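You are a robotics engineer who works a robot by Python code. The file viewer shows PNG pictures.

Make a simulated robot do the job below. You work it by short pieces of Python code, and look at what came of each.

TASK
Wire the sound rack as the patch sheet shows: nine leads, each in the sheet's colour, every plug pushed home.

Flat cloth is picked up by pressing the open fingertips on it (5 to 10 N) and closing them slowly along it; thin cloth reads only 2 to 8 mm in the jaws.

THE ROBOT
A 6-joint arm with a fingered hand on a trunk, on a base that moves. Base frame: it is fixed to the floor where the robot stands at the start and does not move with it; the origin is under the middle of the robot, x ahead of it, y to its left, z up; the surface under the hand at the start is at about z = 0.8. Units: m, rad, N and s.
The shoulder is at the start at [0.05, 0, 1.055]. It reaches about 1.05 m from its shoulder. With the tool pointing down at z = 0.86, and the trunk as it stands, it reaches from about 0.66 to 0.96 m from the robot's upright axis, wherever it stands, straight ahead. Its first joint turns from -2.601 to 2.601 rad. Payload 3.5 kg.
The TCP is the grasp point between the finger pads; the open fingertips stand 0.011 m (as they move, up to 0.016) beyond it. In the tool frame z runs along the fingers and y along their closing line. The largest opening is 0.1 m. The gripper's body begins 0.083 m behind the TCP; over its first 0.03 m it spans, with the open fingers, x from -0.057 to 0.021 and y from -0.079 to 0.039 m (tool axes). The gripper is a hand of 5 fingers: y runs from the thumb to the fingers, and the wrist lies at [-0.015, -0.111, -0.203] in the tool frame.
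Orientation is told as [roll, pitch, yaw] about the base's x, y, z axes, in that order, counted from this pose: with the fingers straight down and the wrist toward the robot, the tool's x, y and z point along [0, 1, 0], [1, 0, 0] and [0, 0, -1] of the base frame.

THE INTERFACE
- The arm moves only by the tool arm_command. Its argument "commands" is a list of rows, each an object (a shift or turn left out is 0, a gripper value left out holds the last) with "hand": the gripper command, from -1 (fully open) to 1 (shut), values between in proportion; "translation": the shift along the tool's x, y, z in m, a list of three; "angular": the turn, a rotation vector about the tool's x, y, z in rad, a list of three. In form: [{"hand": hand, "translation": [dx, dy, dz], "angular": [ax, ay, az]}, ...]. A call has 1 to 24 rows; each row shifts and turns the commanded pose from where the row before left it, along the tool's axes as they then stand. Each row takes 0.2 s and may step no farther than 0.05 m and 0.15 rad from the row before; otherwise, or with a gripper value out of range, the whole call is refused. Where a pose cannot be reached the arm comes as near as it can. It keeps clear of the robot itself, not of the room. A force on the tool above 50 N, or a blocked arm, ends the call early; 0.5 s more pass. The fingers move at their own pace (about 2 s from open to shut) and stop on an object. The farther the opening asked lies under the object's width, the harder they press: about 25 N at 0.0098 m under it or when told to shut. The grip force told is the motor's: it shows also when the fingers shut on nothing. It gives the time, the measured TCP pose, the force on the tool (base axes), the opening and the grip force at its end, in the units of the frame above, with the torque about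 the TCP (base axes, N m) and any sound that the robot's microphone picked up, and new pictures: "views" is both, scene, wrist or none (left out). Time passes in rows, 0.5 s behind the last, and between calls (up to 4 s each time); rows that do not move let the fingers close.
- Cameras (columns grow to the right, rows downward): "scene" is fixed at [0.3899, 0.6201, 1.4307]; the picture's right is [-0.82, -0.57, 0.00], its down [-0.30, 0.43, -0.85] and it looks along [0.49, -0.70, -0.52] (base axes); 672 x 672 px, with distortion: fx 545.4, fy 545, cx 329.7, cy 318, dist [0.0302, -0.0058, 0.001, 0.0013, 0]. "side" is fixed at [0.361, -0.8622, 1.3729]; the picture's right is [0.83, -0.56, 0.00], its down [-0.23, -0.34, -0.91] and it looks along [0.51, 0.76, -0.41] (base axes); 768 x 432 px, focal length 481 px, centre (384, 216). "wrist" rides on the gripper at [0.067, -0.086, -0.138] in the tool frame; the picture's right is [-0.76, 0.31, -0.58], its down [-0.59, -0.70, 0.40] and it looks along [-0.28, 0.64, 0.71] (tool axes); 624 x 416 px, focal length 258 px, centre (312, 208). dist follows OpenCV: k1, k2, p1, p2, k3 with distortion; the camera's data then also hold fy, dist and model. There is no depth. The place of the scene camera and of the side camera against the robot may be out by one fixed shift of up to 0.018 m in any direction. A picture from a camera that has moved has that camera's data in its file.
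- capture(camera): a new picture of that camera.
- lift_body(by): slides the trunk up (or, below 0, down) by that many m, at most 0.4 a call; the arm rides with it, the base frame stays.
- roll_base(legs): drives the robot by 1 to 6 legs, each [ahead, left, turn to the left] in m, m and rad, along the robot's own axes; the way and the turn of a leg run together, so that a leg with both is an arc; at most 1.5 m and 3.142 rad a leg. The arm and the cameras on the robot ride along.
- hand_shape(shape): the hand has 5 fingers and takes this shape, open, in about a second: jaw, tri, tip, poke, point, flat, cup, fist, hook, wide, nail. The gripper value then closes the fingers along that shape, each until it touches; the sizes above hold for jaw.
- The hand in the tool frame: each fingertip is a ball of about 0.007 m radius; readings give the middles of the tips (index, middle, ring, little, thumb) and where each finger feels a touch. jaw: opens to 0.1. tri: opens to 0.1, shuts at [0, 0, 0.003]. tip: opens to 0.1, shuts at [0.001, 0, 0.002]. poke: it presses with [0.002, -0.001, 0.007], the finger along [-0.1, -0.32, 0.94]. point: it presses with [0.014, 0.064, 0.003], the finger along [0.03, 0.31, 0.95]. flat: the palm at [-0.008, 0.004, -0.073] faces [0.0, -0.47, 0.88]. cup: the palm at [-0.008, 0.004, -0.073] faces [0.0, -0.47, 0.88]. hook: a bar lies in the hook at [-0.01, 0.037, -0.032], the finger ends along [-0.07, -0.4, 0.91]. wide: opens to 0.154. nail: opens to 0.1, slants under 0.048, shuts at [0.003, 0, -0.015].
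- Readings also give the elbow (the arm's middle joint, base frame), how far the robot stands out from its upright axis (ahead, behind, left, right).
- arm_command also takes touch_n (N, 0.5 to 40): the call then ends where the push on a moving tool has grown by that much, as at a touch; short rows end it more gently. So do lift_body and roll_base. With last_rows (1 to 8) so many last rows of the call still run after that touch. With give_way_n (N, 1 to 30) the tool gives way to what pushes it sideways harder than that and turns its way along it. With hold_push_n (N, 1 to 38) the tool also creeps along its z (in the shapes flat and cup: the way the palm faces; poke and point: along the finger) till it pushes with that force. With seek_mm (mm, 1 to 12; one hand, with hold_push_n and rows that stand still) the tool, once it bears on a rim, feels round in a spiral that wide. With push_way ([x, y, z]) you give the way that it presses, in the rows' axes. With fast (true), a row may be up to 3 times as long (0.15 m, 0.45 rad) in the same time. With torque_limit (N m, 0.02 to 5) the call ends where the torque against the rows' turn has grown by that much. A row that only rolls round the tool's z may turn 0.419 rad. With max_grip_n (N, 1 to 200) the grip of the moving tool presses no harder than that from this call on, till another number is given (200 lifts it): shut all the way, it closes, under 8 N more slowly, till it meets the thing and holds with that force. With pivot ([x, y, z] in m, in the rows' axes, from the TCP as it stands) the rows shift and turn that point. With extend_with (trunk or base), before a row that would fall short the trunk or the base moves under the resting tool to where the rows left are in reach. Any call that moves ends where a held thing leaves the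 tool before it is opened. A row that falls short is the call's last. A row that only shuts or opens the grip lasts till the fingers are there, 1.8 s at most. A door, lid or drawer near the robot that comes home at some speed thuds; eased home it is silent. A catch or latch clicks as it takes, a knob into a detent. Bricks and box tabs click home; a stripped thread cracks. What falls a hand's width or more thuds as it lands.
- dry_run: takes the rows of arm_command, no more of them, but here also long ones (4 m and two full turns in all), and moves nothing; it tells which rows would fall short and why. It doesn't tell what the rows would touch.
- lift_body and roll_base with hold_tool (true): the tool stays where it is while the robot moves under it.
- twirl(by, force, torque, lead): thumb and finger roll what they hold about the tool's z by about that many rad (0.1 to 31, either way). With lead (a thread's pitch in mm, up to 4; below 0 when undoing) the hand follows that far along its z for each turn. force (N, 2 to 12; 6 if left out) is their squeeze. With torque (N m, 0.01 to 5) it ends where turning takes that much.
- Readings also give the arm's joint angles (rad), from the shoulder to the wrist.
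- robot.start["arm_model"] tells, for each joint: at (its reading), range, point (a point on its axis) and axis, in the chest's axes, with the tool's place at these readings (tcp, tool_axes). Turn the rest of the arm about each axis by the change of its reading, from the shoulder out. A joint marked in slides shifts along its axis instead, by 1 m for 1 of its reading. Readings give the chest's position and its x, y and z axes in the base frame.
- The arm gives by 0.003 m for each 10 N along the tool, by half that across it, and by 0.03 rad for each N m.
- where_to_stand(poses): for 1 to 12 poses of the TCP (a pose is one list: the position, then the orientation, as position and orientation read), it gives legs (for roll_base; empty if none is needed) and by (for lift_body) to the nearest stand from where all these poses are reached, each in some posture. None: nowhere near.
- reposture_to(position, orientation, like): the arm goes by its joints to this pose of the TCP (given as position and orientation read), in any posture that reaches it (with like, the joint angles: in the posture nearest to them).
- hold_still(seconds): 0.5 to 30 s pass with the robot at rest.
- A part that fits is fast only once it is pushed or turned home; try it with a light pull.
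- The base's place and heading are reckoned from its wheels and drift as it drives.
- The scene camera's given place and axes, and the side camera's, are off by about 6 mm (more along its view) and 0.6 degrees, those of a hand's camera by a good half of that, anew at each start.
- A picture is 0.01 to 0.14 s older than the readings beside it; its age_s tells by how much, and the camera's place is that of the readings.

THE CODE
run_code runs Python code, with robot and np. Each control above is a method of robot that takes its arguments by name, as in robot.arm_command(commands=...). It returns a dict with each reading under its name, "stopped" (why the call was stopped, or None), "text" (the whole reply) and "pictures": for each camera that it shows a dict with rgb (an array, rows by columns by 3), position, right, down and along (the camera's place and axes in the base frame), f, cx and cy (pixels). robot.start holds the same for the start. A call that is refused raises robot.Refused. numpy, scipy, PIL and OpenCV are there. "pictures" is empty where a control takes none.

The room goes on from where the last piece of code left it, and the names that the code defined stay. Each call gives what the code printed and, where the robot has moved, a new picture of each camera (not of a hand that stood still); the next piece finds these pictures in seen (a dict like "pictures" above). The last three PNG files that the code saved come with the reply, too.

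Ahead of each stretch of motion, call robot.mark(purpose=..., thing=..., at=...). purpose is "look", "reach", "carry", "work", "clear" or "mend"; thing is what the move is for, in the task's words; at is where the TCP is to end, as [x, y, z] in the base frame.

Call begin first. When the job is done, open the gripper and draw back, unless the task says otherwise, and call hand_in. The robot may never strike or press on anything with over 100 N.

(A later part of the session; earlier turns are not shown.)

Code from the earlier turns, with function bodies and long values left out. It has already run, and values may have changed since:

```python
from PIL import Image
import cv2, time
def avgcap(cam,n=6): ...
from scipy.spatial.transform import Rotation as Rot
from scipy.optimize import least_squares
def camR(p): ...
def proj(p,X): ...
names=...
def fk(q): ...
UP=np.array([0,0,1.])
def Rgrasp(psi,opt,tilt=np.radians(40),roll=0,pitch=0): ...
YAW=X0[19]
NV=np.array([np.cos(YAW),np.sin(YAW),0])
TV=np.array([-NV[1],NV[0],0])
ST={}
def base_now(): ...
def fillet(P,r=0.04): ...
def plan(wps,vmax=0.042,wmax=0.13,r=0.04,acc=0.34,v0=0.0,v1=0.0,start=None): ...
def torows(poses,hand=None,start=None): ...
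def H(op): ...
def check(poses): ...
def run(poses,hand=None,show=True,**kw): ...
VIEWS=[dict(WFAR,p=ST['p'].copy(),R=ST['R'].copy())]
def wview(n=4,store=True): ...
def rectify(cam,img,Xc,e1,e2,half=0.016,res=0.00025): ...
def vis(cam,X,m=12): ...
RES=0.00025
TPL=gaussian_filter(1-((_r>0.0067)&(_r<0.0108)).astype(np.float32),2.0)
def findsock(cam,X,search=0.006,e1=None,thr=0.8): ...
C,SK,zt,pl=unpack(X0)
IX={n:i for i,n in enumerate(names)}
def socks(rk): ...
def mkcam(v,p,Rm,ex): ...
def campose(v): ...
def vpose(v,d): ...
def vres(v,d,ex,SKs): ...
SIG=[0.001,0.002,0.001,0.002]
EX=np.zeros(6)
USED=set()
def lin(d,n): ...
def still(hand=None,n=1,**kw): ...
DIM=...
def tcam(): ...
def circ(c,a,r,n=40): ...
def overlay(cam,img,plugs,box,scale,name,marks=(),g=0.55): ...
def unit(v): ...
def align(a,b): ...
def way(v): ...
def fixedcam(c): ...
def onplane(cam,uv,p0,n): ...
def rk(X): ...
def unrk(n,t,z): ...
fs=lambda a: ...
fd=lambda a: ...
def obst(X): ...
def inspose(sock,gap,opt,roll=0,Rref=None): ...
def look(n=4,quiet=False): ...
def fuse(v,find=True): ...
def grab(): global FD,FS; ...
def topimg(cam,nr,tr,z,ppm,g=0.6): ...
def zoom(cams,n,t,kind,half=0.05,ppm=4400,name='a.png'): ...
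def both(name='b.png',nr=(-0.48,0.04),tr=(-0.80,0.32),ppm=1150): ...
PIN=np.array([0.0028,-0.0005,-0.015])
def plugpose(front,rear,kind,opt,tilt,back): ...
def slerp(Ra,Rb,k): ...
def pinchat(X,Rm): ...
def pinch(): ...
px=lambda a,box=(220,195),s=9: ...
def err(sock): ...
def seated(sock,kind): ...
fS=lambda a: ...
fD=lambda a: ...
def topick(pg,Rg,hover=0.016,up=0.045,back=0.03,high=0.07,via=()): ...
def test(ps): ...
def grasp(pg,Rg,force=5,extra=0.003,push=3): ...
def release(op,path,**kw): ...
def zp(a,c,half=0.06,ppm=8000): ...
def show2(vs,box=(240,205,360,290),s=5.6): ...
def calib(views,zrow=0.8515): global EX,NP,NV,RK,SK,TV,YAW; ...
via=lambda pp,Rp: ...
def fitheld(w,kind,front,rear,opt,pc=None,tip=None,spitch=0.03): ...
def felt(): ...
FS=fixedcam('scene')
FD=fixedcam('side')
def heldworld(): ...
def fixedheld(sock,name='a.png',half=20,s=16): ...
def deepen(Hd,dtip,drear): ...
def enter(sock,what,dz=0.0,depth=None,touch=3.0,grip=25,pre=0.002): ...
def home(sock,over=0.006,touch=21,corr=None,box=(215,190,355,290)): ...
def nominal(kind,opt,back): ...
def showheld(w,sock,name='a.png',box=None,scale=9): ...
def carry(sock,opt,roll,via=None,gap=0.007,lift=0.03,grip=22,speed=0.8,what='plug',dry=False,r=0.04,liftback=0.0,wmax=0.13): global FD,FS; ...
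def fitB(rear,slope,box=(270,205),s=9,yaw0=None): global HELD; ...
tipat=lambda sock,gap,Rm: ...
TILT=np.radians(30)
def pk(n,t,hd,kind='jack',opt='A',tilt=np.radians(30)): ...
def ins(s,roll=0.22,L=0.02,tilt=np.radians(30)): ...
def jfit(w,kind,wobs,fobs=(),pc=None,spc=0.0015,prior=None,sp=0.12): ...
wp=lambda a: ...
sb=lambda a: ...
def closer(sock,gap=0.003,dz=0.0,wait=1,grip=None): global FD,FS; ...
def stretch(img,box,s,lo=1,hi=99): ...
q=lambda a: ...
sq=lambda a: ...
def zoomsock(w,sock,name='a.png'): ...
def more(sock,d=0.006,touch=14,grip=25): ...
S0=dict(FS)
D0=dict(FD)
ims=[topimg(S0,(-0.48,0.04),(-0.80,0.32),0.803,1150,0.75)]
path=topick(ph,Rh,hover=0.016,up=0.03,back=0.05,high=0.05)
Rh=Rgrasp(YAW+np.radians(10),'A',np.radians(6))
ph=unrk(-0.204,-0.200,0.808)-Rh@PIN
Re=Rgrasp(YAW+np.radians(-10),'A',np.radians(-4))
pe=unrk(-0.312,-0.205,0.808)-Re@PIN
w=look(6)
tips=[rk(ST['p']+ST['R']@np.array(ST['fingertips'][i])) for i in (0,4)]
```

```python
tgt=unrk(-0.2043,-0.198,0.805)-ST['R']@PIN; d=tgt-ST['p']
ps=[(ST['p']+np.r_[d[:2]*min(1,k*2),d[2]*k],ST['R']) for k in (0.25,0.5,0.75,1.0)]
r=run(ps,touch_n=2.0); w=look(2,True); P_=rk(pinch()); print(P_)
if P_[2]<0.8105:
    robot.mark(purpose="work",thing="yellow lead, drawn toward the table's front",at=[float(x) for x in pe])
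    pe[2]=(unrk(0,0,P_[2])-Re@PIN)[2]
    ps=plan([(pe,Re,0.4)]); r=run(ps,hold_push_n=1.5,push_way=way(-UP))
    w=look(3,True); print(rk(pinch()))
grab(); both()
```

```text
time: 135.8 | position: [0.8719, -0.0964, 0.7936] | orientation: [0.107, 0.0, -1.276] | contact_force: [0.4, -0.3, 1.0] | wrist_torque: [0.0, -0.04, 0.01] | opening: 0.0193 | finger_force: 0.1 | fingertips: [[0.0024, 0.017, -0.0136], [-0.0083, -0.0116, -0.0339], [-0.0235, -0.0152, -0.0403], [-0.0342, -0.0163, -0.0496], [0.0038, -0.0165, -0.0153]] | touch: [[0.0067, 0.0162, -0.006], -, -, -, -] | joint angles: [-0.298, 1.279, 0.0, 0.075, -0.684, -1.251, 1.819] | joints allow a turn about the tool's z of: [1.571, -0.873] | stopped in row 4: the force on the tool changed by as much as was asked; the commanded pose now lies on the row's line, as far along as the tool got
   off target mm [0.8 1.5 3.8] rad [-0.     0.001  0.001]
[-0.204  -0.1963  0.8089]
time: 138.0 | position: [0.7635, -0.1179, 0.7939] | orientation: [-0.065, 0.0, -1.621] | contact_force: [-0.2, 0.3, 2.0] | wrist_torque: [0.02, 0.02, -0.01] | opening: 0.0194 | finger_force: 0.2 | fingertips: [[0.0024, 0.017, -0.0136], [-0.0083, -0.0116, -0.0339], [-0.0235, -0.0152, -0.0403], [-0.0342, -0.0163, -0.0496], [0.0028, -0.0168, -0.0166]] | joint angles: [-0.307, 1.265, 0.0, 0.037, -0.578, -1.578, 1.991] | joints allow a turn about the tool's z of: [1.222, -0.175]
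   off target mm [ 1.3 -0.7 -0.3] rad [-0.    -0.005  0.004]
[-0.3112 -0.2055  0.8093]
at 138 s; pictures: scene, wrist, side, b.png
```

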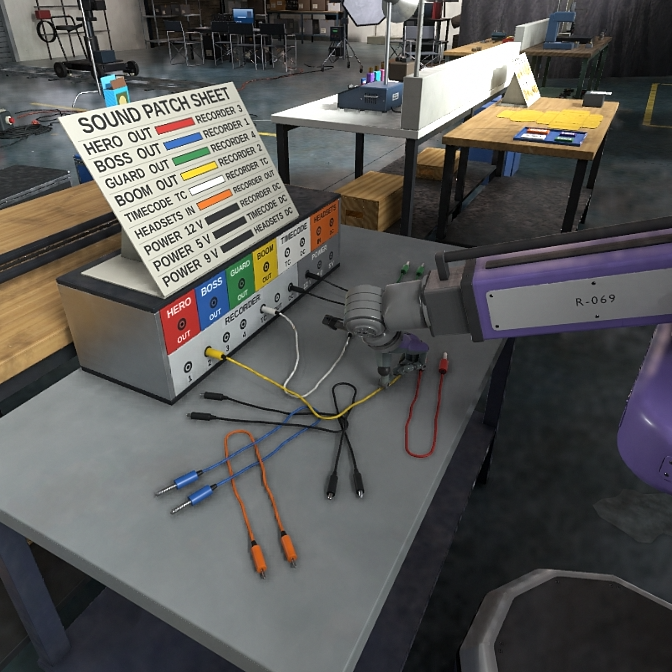

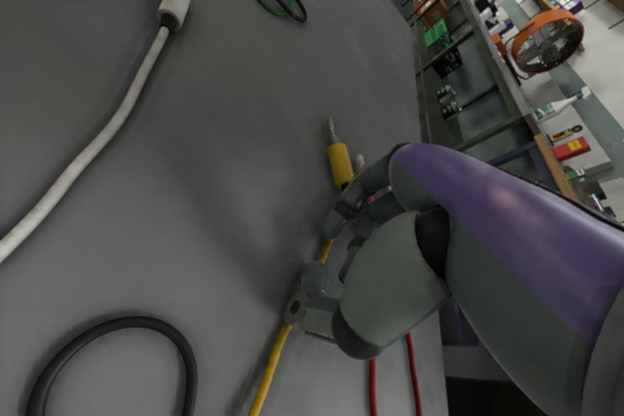

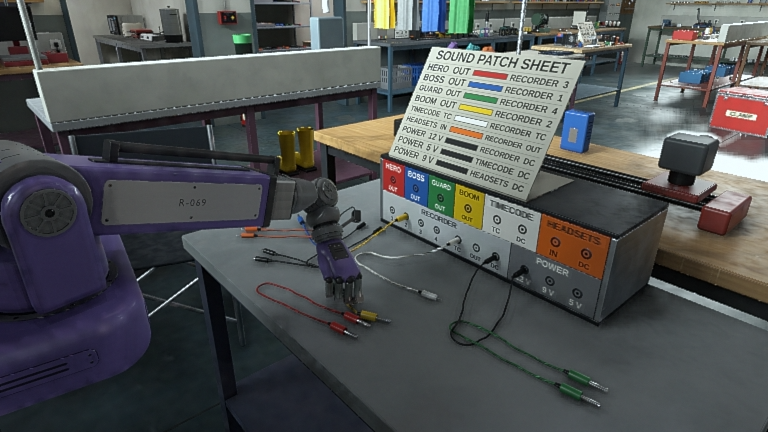

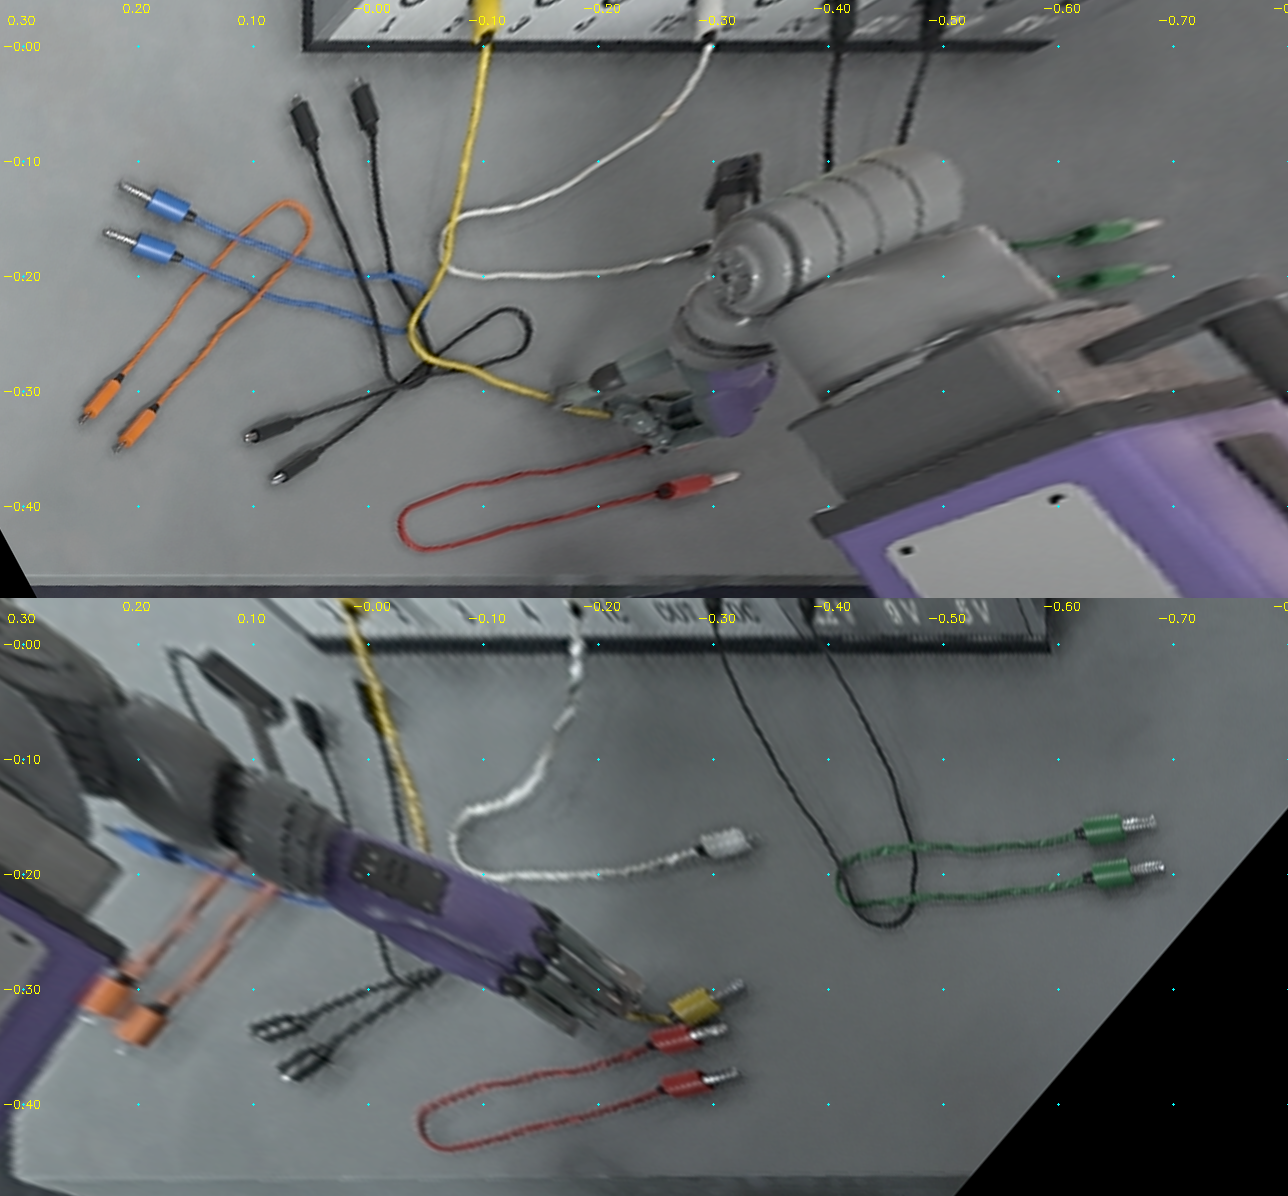

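```python
c_=(-0.172,-0.31); w=look(4,True); FD['rgb']=avgcap('side',8)['rgb']; zoom([FD,w['cam']|{'rgb':w['rgb']}],*c_,'mini',0.04,8000)
base,zc=base_now()
for tl in (15,22,30):
    for hd in (-75,-70,-65):
        p_,R_=pk(-0.172,-0.307,hd,tilt=np.radians(tl)); print(tl,hd,end=' '); check([(p_,R_)])
for tl in (15,22,30):
    for ro in (0,0.12,0.24):
        R_=Rgrasp(YAW,'A',np.radians(tl),roll=ro); print(tl,ro,end=' '); check([(SK[IX['TC_TC']]-0.012*NV-R_@np.array([0,0,-0.0103]),R_)])
```

```text
15 -75 1 rows; clear {'rack': (0.022, 'wrist'), 'sheet': (0.028, 'wrist'), 'table': (0.002, 'thumbip')} slide 0.242..0.242 q5 -1.89..-1.89 |q4| 0.41 |q6| 2.91 dq 0.00
15 -70 1 rows; clear {'rack': (0.031, 'wrist'), 'sheet': (0.036, 'wrist'), 'table': (0.002, 'thumbip')} slide 0.234..0.234 q5 -1.86..-1.86 |q4| 0.45 |q6| 2.84 dq 0.00
15 -65 1 rows; clear {'rack': (0.04, 'wrist'), 'sheet': (0.045, 'wrist'), 'table': (0.002, 'thumbip')} slide 0.225..0.225 q5 -1.82..-1.82 |q4| 0.48 |q6| 2.77 dq 0.00
22 -75 1 rows; clear {'rack': (0.028, 'wrist'), 'sheet': (0.036, 'wrist'), 'table': (0.001, 'thumbip')} slide 0.238..0.238 q5 -1.87..-1.87 |q4| 0.49 |q6| 2.98 dq 0.00
22 -70 1 rows; clear {'rack': (0.038, 'wrist'), 'sheet': (0.046, 'wrist'), 'table': (0.001, 'thumbip')} slide 0.229..0.229 q5 -1.83..-1.83 |q4| 0.53 |q6| 2.92 dq 0.00
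22 -65 1 rows; clear {'rack': (0.049, 'wrist'), 'sheet': (0.056, 'wrist'), 'table': (0.001, 'thumbip')} slide 0.218..0.218 q5 -1.79..-1.79 |q4| 0.56 |q6| 2.85 dq 0.00
30 -75 1 rows; clear {'rack': (0.034, 'wrist'), 'sheet': (0.046, 'wrist'), 'table': (0.001, 'thumbip')} slide 0.236..0.236 q5 -1.86..-1.86 |q4| 0.59 |q6| 3.07 dq 0.00
30 -70 1 rows; clear {'rack': (0.046, 'wrist'), 'sheet': (0.057, 'wrist'), 'table': (0.001, 'thumbip')} slide 0.225..0.225 q5 -1.81..-1.81 |q4| 0.63 |q6| 3.01 dq 0.00
30 -65 1 rows; clear {'rack': (0.058, 'wrist'), 'sheet': (0.069, 'wrist'), 'table': (0.001, 'thumbip')} slide 0.213..0.213 q5 -1.76..-1.76 |q4| 0.66 |q6| 2.95 dq 0.00
15 0 1 rows; clear {'rack': (0.004, 'thumbip'), 'sheet': (0.01, 'cam'), 'table': (0.138, 'thumbip')} slide 0.229..0.229 q5 -1.29..-1.29 |q4| 0.66 |q6| 1.71 dq 0.00
15 0.12 1 rows; clear {'rack': (0.004, 'thumbip'), 'sheet': (0.01, 'idxk'), 'table': (0.14, 'idxdip')} slide 0.230..0.230 q5 -1.29..-1.29 |q4| 0.53 |q6| 1.67 dq 0.00
15 0.24 1 rows; clear {'rack': (0.004, 'thumbip'), 'sheet': (0.01, 'idxk'), 'table': (0.136, 'idxdip')} slide 0.233..0.233 q5 -1.30..-1.30 |q4| 0.40 |q6| 1.62 dq 0.00
22 0 1 rows; clear {'rack': (0.005, 'thumbip'), 'sheet': (0.018, 'idxk'), 'table': (0.138, 'thumbip')} slide 0.208..0.208 q5 -1.18..-1.18 |q4| 0.68 |q6| 1.80 dq 0.00
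22 0.12 1 rows; clear {'rack': (0.005, 'thumbip'), 'sheet': (0.018, 'idxk'), 'table': (0.14, 'idxdip')} slide 0.209..0.209 q5 -1.18..-1.18 |q4| 0.54 |q6| 1.75 dq 0.00
22 0.24 1 rows; clear {'rack': (0.005, 'thumbip'), 'sheet': (0.019, 'idxk'), 'table': (0.136, 'idxdip')} slide 0.211..0.211 q5 -1.19..-1.19 |q4| 0.41 |q6| 1.70 dq 0.00
30 0 1 rows; clear {'rack': (0.007, 'thumbip'), 'sheet': (0.028, 'idxk'), 'table': (0.137, 'thumbip')} slide 0.186..0.186 q5 -1.06..-1.06 |q4| 0.72 |q6| 1.91 dq 0.00
30 0.12 1 rows; clear {'rack': (0.007, 'thumbip'), 'sheet': (0.028, 'idxk'), 'table': (0.135, 'ringp')} slide 0.187..0.187 q5 -1.06..-1.06 |q4| 0.58 |q6| 1.86 dq 0.00
30 0.24 1 rows; clear {'rack': (0.007, 'thumbip'), 'sheet': (0.028, 'idxk'), 'table': (0.132, 'ringp')} slide 0.188..0.188 q5 -1.06..-1.06 |q4| 0.43 |q6| 1.81 dq 0.00
at 138 s; pictures: a.png
```

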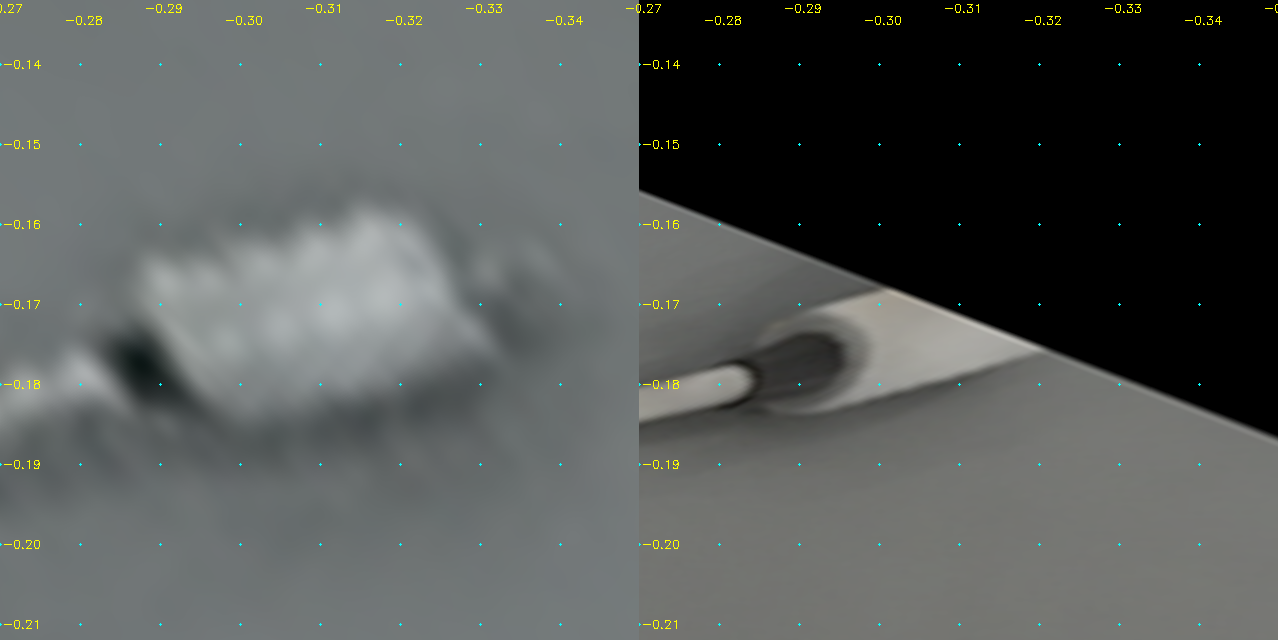

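```python
def aim(front,rear,kind,back,off=0.0,tilt=None):
    p_,R_=plugpose(front,rear,kind,'A',TILT if tilt is None else tilt,back); Rq=Rot.from_rotvec(UP*np.radians(off)).as_matrix()@R_
    return p_+R_@PIN-Rq@PIN,Rq
TILT=np.radians(22)
pg,Rg=aim((-0.169,-0.3225),(-0.177,-0.2915),'mini',0.021,off=4)
ps=plan([(ST['p']+0.035*UP+0.008*NV,ST['R'],0.6),(pg+0.05*UP,Rg),(pg+0.016*UP,Rg,0.6)],r=0.04); check(ps+[(pg,Rg)])
robot.mark(purpose="reach",thing="white lead's second plug",at=[float(x) for x in pg])
r=run(ps,H(0.023)); w=look(6); print(rk(pinch()))
c_=(-0.172,-0.31); zoom([w['cam']|{'rgb':w['rgb']}],*c_,'mini',0.06,8000)
```

```text
15 rows; clear {'rack': (0.037, 'wrist'), 'sheet': (0.041, 'wrist'), 'table': (0.001, 'thumbip')} slide 0.038..0.229 q5 -1.91..-1.60 |q4| 0.59 |q6| 2.94 dq 0.11
time: 141.2 | position: [0.9163, -0.2007, 0.8087] | orientation: [0.384, -0.008, -2.702] | contact_force: [-0.3, -1.1, 0.4] | wrist_torque: [-0.01, 0.03, -0.03] | opening: 0.0234 | finger_force: 0.0 | fingertips: [[0.0035, 0.0187, -0.0141], [-0.0083, -0.0116, -0.0339], [-0.0235, -0.0152, -0.0403], [-0.0342, -0.0163, -0.0496], [0.0031, -0.0198, -0.0147]] | joint angles: [-0.127, 1.337, 0.0, 0.227, -0.52, -1.874, 2.934] | joints allow a turn about the tool's z of: [0.0, -2.618]
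   off target mm [ 1.1 -0.9 -0.8] rad [-0.003  0.007 -0.003]
look: socks [] d [-0.7  1.7  0.3 -0.6  1.1 -0.8] res []
[-0.1736 -0.3013  0.8239]
at 141 s; pictures: scene, wrist, side, a.png
```

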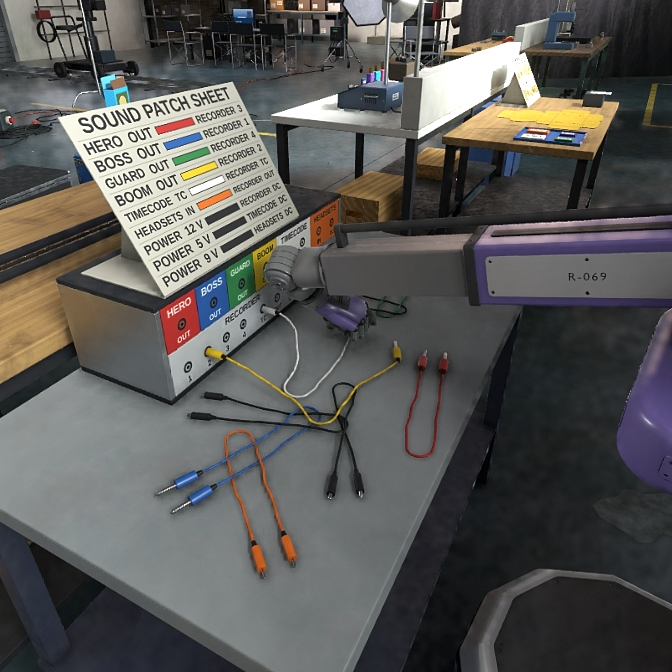

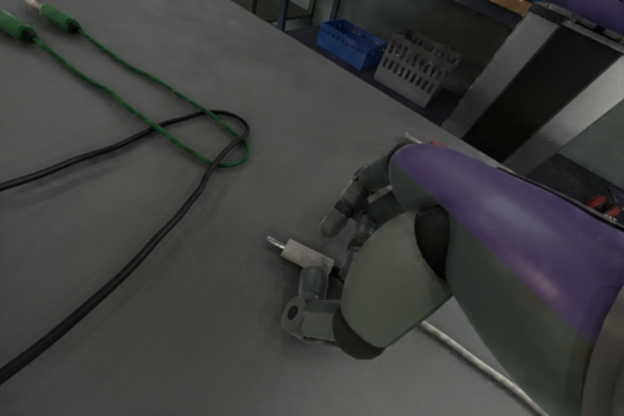

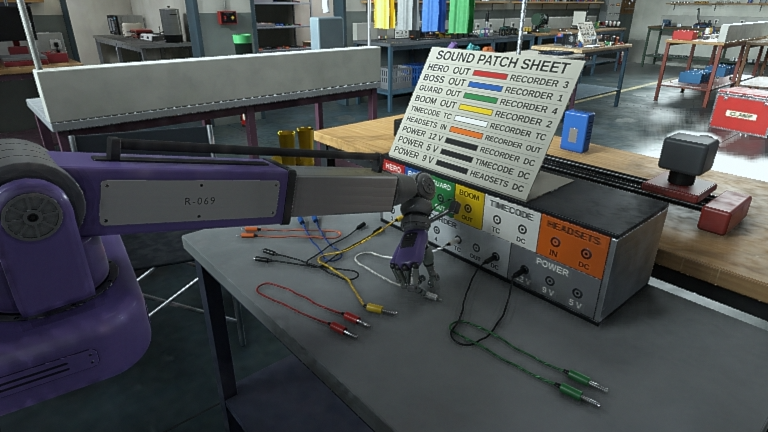

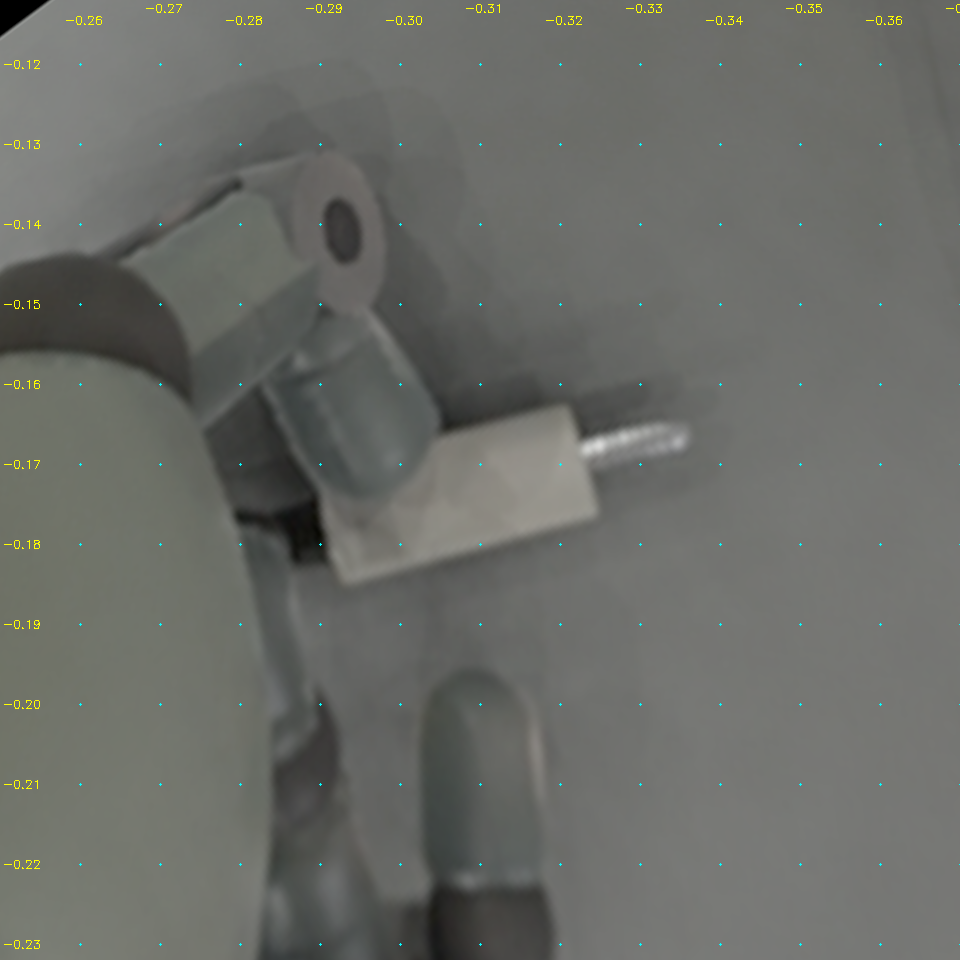

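```python
pg,Rg=aim(zp((584,460),c_),zp((326,528),c_),'mini',0.021,off=3); check([(pg,Rg)])
w0,w1=grasp(pg,Rg)
HELD=nominal('mini','A',0.021); show2((w0,w1)); print(ST['touch'],ST['opening'])
```

```text
1 rows; clear {'rack': (0.036, 'wrist'), 'sheet': (0.044, 'wrist'), 'table': (0.001, 'thumbip')} slide 0.229..0.229 q5 -1.86..-1.86 |q4| 0.51 |q6| 2.95 dq 0.00
down: [0.9128, -0.1995, 0.7956] [1.0, 0.3, 2.9] [[-0.0021, 0.016, -0.0069], None, None, None, None] stopped in row 5: the force on
pinch [-0.1759 -0.3017  0.8102]
time: 143.9 | position: [0.9125, -0.1994, 0.7954] | orientation: [0.384, 0.003, -2.71] | contact_force: [-1.3, -0.8, 0.6] | mean force: [-0.09, -0.23, 1.98] | wrist_torque: [0.01, -0.03, -0.01] | opening: 0.007 | finger_force: 5.1 | fingertips: [[0.0032, 0.01, -0.0152], [-0.0083, -0.0116, -0.0339], [-0.0235, -0.0152, -0.0403], [-0.0342, -0.0163, -0.0496], [0.0041, -0.0151, -0.0147]] | touch: [[0.0046, 0.0039, -0.013], -, -, -, [0.0008, -0.0088, -0.0119]] | joint angles: [-0.124, 1.319, 0.0, 0.227, -0.508, -1.852, 2.951] | joints allow a turn about the tool's z of: [0.0, -2.618]
pinch [-0.1762 -0.3016  0.8101]
[[0.0046, 0.0039, -0.013], None, None, None, [0.0008, -0.0088, -0.0119]] 0.007
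at 144 s; pictures: scene, wrist, side, a.png
```

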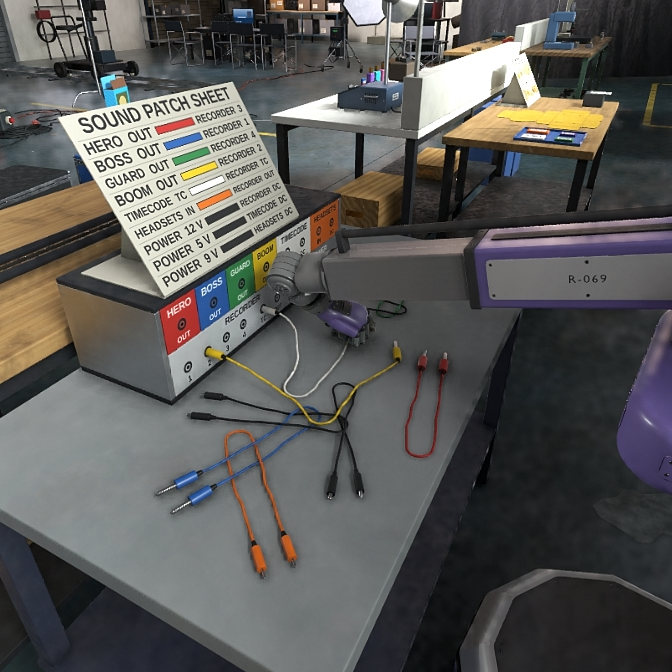

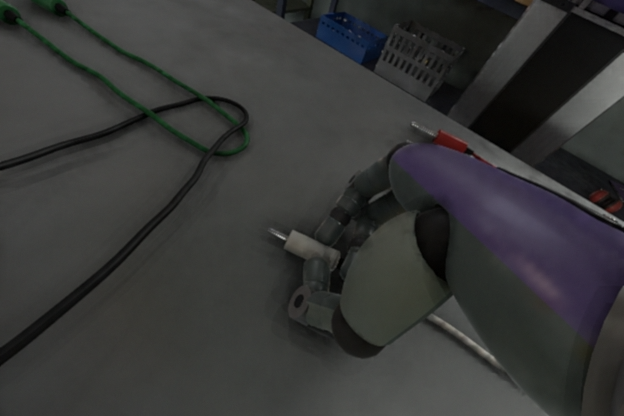

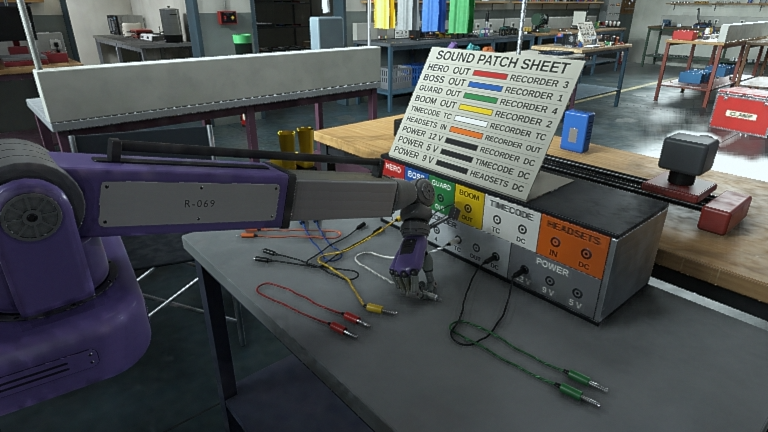

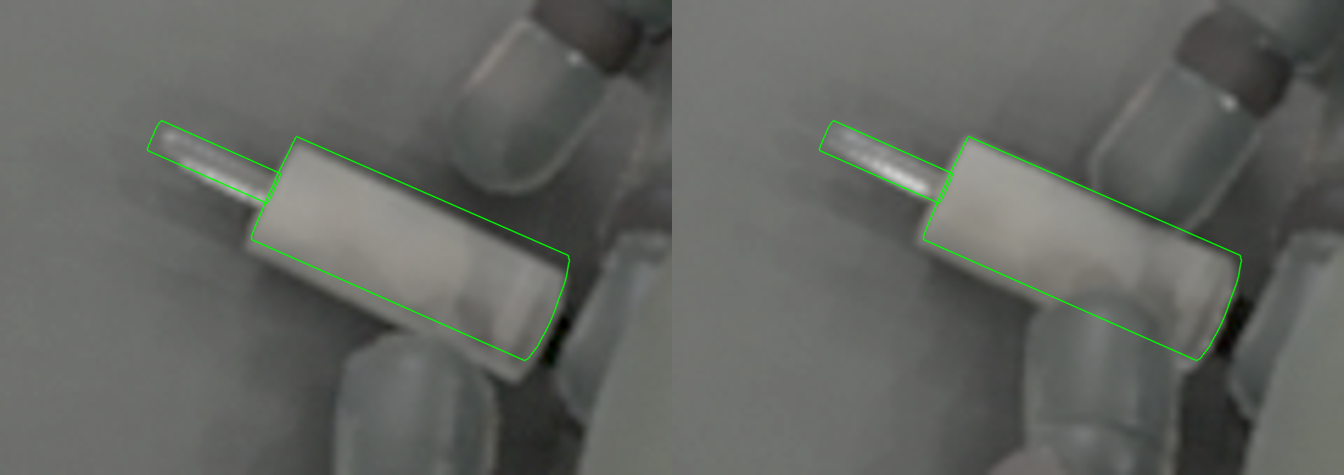

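```python
def guess(kind,back,pitch=None,yaw=3.0,P=(0.0,0.0004,-0.0103)):
    pt=TILT if pitch is None else np.radians(pitch); y=np.radians(yaw); a=np.array([np.cos(pt)*np.cos(y),np.sin(y),np.sin(pt)*np.cos(y)])
    return dict(kind=kind,tip=np.array(P)+a*(back+DIM[kind]['pin']),ax=a)
HELD=guess('mini',0.0215,yaw=2)
w=carry('TC_TC','A',0.08,liftback=0.005,lift=0.05,grip=14,gap=0.007,what="white lead's second plug"); print(ST['touch'])
```

```text
22 rows; clear {'rack': (0.014, 'idxdip'), 'sheet': (0.025, 'idxk'), 'table': (0.012, 'thumbip')} slide 0.151..0.224 q5 -1.91..-1.15 |q4| 0.69 |q6| 2.95 dq 0.10
time: 148.3 | position: [1.0526, -0.2167, 0.9285] | orientation: [0.388, 0.08, -1.414] | contact_force: [-0.4, 0.4, 0.0] | wrist_torque: [0.0, -0.01, 0.01] | opening: 0.0044 | finger_force: 6.3 | fingertips: [[0.0038, 0.0089, -0.0148], [-0.0073, -0.0145, -0.0486], [-0.0229, -0.019, -0.0544], [-0.0314, -0.0173, -0.0634], [0.0032, -0.0119, -0.0148]] | touch: [[0.0028, 0.0048, -0.0136], -, -, -, [0.0028, -0.006, -0.0126]] | joint angles: [-0.033, 1.518, 0.0, 0.173, -0.576, -1.148, 1.73] | joints allow a turn about the tool's z of: [1.571, -1.047]
   off target mm [-0.6 -1.7 -1.6] rad [ 0.    -0.001  0.002]
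look: socks [] d [-0.2  0.4 -0.4 -0.8  1.8  0.8] res []
tip-socket (n,t,z) mm [-8.  -1.2 -2. ] axis t,z deg [ 0.1 -0. ]
[[0.0028, 0.0048, -0.0136], None, None, None, [0.0028, -0.006, -0.0126]]
at 148 s; pictures: scene, wrist, side, a.png, b.png
```

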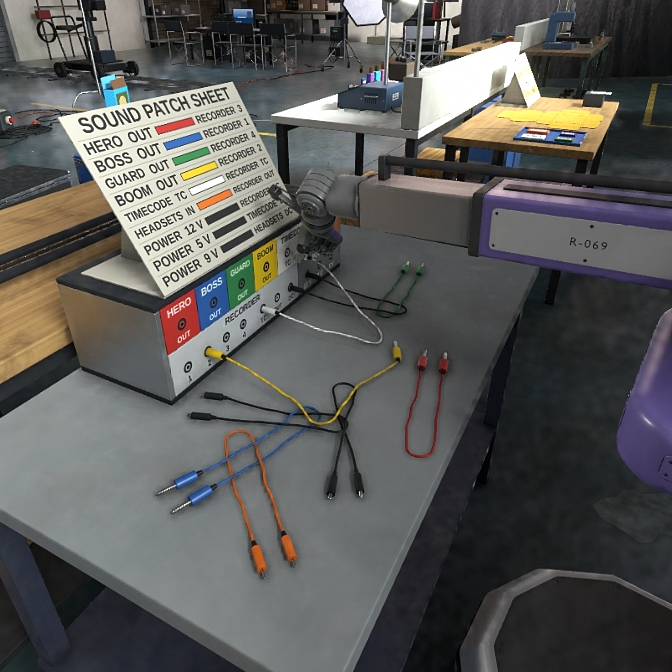

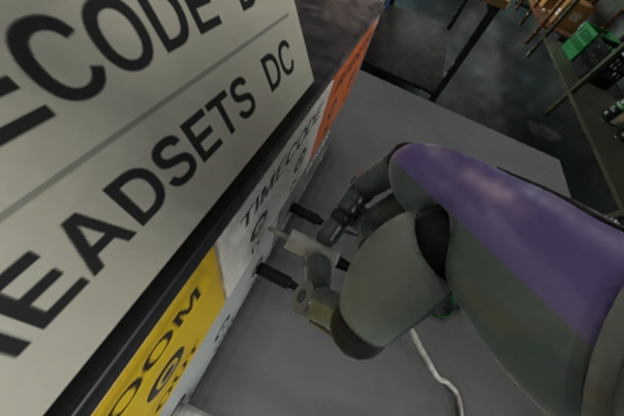

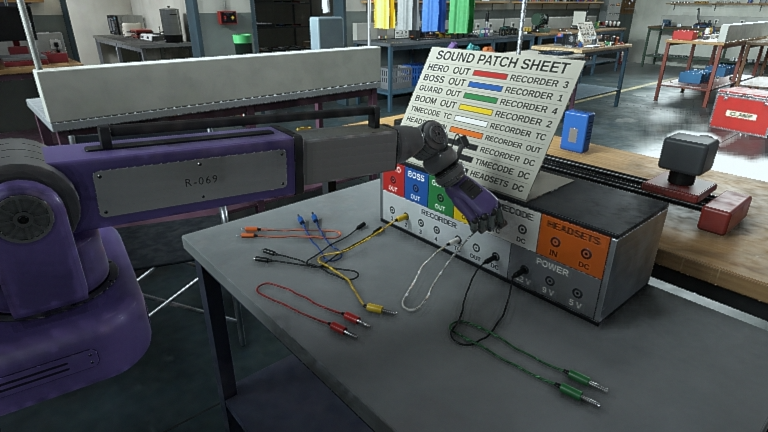

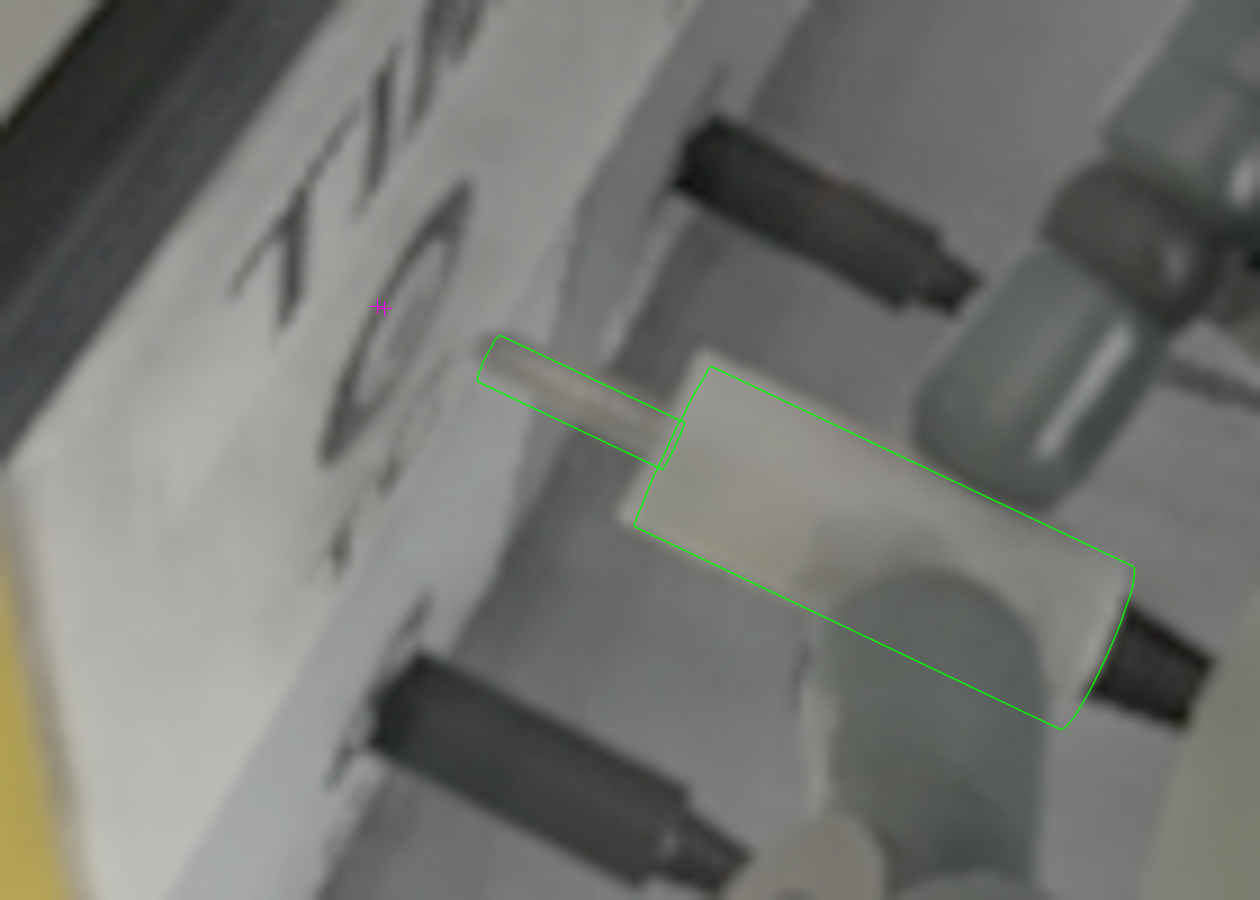

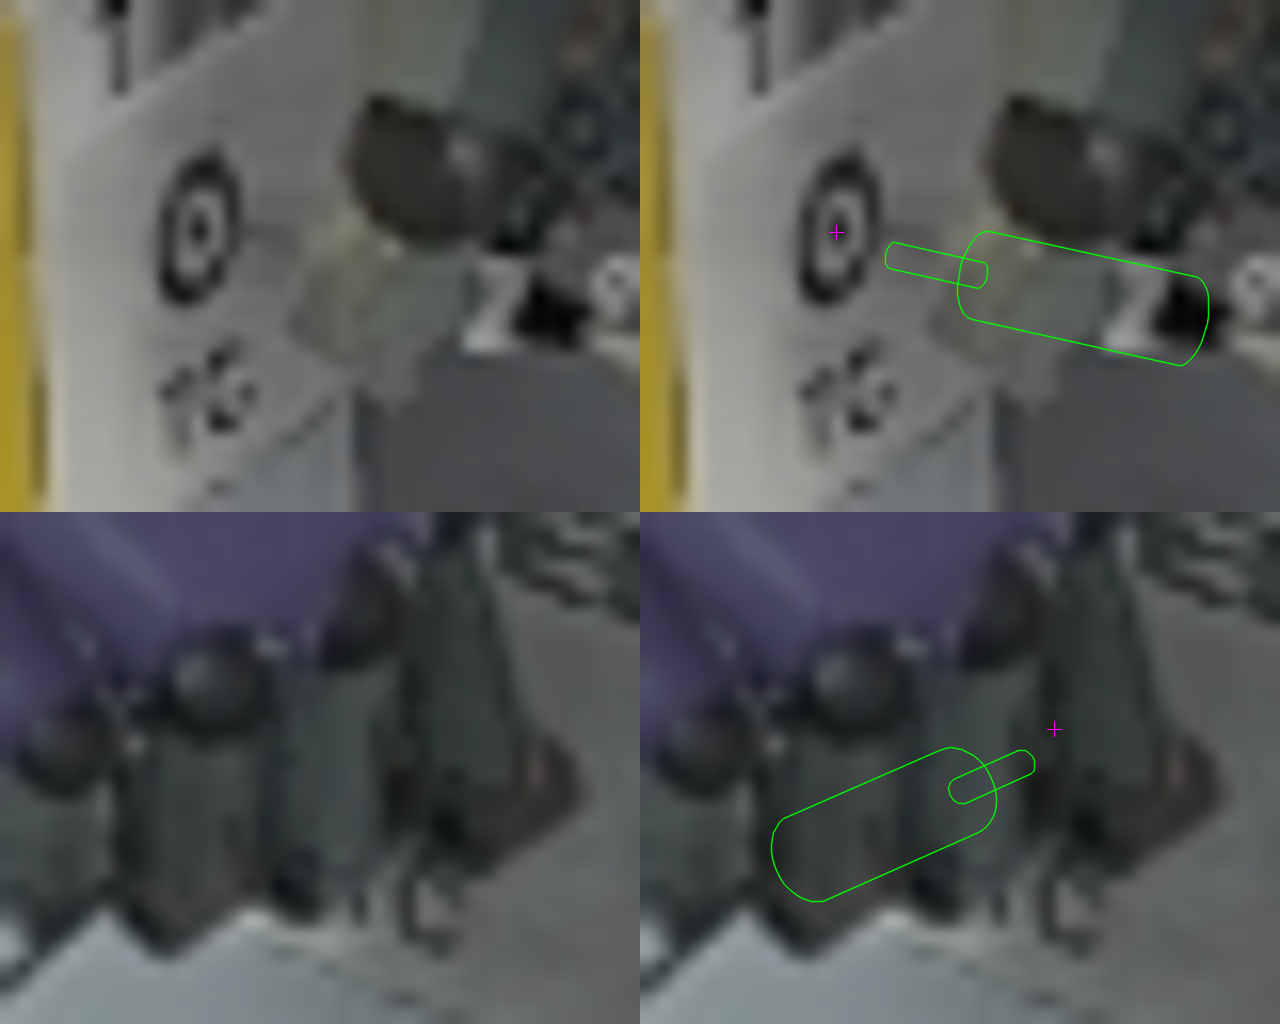

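```python
print(TPL.shape,RES,SIG); print(np.round(TPL[TPL.shape[0]//2],2))
def ringmatch(cam,X,search=4,thr=0.7,mask_out=None):
    """match the socket's dark ring in picture space"""
    uv0=proj(cam,X)[0]; h,w_=cam['rgb'].shape[:2]
    if (X-cam['position'])@camR(cam)[2]<0.03 or (cam['position']-X)@NV>-0.008: return None
    ring=proj(cam,circ(X,NV,0.0135)); lo=np.floor(ring.min(0)).astype(int)-2; hi=np.ceil(ring.max(0)).astype(int)+2
    if (lo-search).min()<0 or hi[0]+search>w_ or hi[1]+search>h: return None
    S=6; to=lambda P:np.round(((P-lo)*S-0.5)*16).astype(np.int32)
    T=np.ones(((hi[1]-lo[1])*S,(hi[0]-lo[0])*S),np.float32); M=np.zeros_like(T)
    c=lambda r:proj(cam,X+r*(np.cos(np.linspace(0,6.283,48))[:,None]*TV+np.sin(np.linspace(0,6.283,48))[:,None]*UP))
    cv2.fillPoly(T,[to(c(RO))],0.0,8,4); cv2.fillPoly(T,[to(c(RI))],1.0,8,4); cv2.fillPoly(T,[to(c(0.0025))],0.3,8,4)
    cv2.fillPoly(M,[to(c(0.0125))],1.0,8,4); M=cv2.dilate(M,np.ones((S+1,S+1),np.uint8))
    if mask_out is not None:
        for A,B,rr in mask_out: cv2.line(M,tuple(int(x) for x in (A-lo)*S),tuple(int(x) for x in (B-lo)*S),0.0,int(2*rr*S))
    T=cv2.GaussianBlur(T,(0,0),0.7*S)
    img=np.asarray(cam['rgb'],np.float32).sum(2)[lo[1]-search:hi[1]+search,lo[0]-search:hi[0]+search]
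    img=cv2.resize(img,None,fx=S,fy=S,interpolation=cv2.INTER_CUBIC)
    m=np.nan_to_num(cv2.matchTemplate(img,T,cv2.TM_CCOEFF_NORMED,mask=M),nan=-1,posinf=-1,neginf=-1); i,j=np.unravel_index(m.argmax(),m.shape)
    if m[i,j]<thr or i in(0,m.shape[0]-1) or j in(0,m.shape[1]-1): return None
    di=0.5*(m[i-1,j]-m[i+1,j])/(m[i-1,j]-2*m[i,j]+m[i+1,j]); dj=0.5*(m[i,j-1]-m[i,j+1])/(m[i,j-1]-2*m[i,j]+m[i,j+1])
    return uv0+np.array([j+dj,i+di])/S-search,float(m[i,j])
prof=TPL[TPL.shape[0]//2]; xs=(np.arange(len(prof))-(len(prof)-1)/2)*RES; dk=xs[(prof<(prof.max()+prof.min())/2)&(xs>0.004)]; RI,RO=dk.min()-RES/2,dk.max()+RES/2; print(RI,RO)
w=look(16); cam=w['cam']|{'rgb':w['rgb']}
for i in range(18):
    f_=ringmatch(cam,SK[i],thr=0.3)
    if f_: print(names[i],(f_[0]-proj(cam,SK[i])[0]).round(2),round(f_[1],2))
# compare both finders on an earlier view
v=[v for v in VIEWS if len(v.get('socks',{}))>=5][-1]; cam=v['cam']|{'rgb':v['rgb']}
for i,uv in v['socks'].items():
    f_=ringmatch(cam,SK[i],thr=0.3); print('old',names[i],f_ and ((f_[0]-uv).round(2),round(f_[1],2)))
```

```text
(109, 109) 0.00025 [0.001, 0.002, 0.001, 0.002]
[1.   1.   1.   1.   1.   1.   0.99 0.96 0.9  0.78 0.6  0.4  0.23 0.11 0.04 0.01 0.   0.   0.   0.   0.   0.   0.   0.01 0.04 0.1  0.22 0.4  0.6  0.78 0.9
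 0.96 0.99 1.   1.   1.   1.   1.   1.   1.   1.   1.   1.   1.   1.   1.   1.   1.   1.   1.   1.   1.   1.   1.   1.   1.   1.   1.   1.   1.   1.   1.
 1.   1.   1.   1.   1.   1.   1.   1.   1.   1.   1.   1.   1.   1.   0.99 0.96 0.9  0.78 0.6  0.4  0.22 0.1  0.04 0.01 0.   0.   0.   0.   0.   0.   0.
 0.01 0.04 0.11 0.23 0.4  0.6  0.78 0.9  0.96 0.99 1.   1.   1.   1.   1.   1.  ]
0.006625 0.010875000000000001
look: socks [] d [-0.1  0.2 -0.2 -0.4  0.9  0.4] res []
TC_TC [2.69 2.19] 0.87
TC_DC [1.68 2.  ] 0.85
HS_IN [1.2 1.5] 0.84
HS_DC [1.18 1.02] 0.84
R_OUT [1.85 2.14] 0.93
R_DC [1.62 1.31] 0.32
P9 [0.99 1.15] 0.73
P5 [0.81 0.75] 0.74
old GUARD None
old BOOM (array([0.11, 0.06]), 0.86)
old R4 (array([ 0.05, -0.03]), 0.89)
old R_TC (array([0.12, 0.08]), 0.85)
old R_OUT (array([ 0.08, -0.04]), 0.92)
at 148 s; pictures: none, as the robot has not moved
```

```python
def fuse(v,find=True):
    v['socks']={}
    for it in range(3):
        s_=least_squares(lambda d:np.array(vres(v,d,EX,SK)),np.zeros(6),loss='soft_l1',f_scale=2,x_scale=1e-3)
        v['d']=s_.x; v['tp'],v['tR']=vpose(v,s_.x); v['cam']=mkcam(v,v['tp'],v['tR'],EX)
        if it<2 and find:
            cam=v['cam']|{'rgb':v['rgb']}; v['socks']={}
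            for i in range(18):
                if names[i] in USED: continue
                f_=findsock(cam,SK[i],0.005,thr=0.84) if it==1 else None
                if f_ is None: f_=ringmatch(cam,SK[i],search=5 if it==0 else 2,thr=0.8)
                if f_ is not None: v['socks'][i]=f_[0]
    return v
w=look(16); showheld(w,'TC_TC'); FS['rgb']=avgcap('scene',24)['rgb']; print(zoomsock(w,'TC_TC','b.png')); fixedheld('TC_TC','c.png')
```

```text
look: socks ['BOOM', 'TC_TC', 'TC_DC', 'HS_IN', 'HS_DC', 'R_OUT'] d [ 2.1 -0.7 -0.2  0.1  0.1 -1.7] res [0.27 0.65 0.21 0.3  0.07 0.37]
tip-socket (n,t,z) mm [-6.  -2.  -2.4] axis t,z deg [ 0.1 -0.1]
((243, 204, 293, 250), (279, 243, 314, 266))
at 148 s; pictures: a.png, b.png, c.png
```

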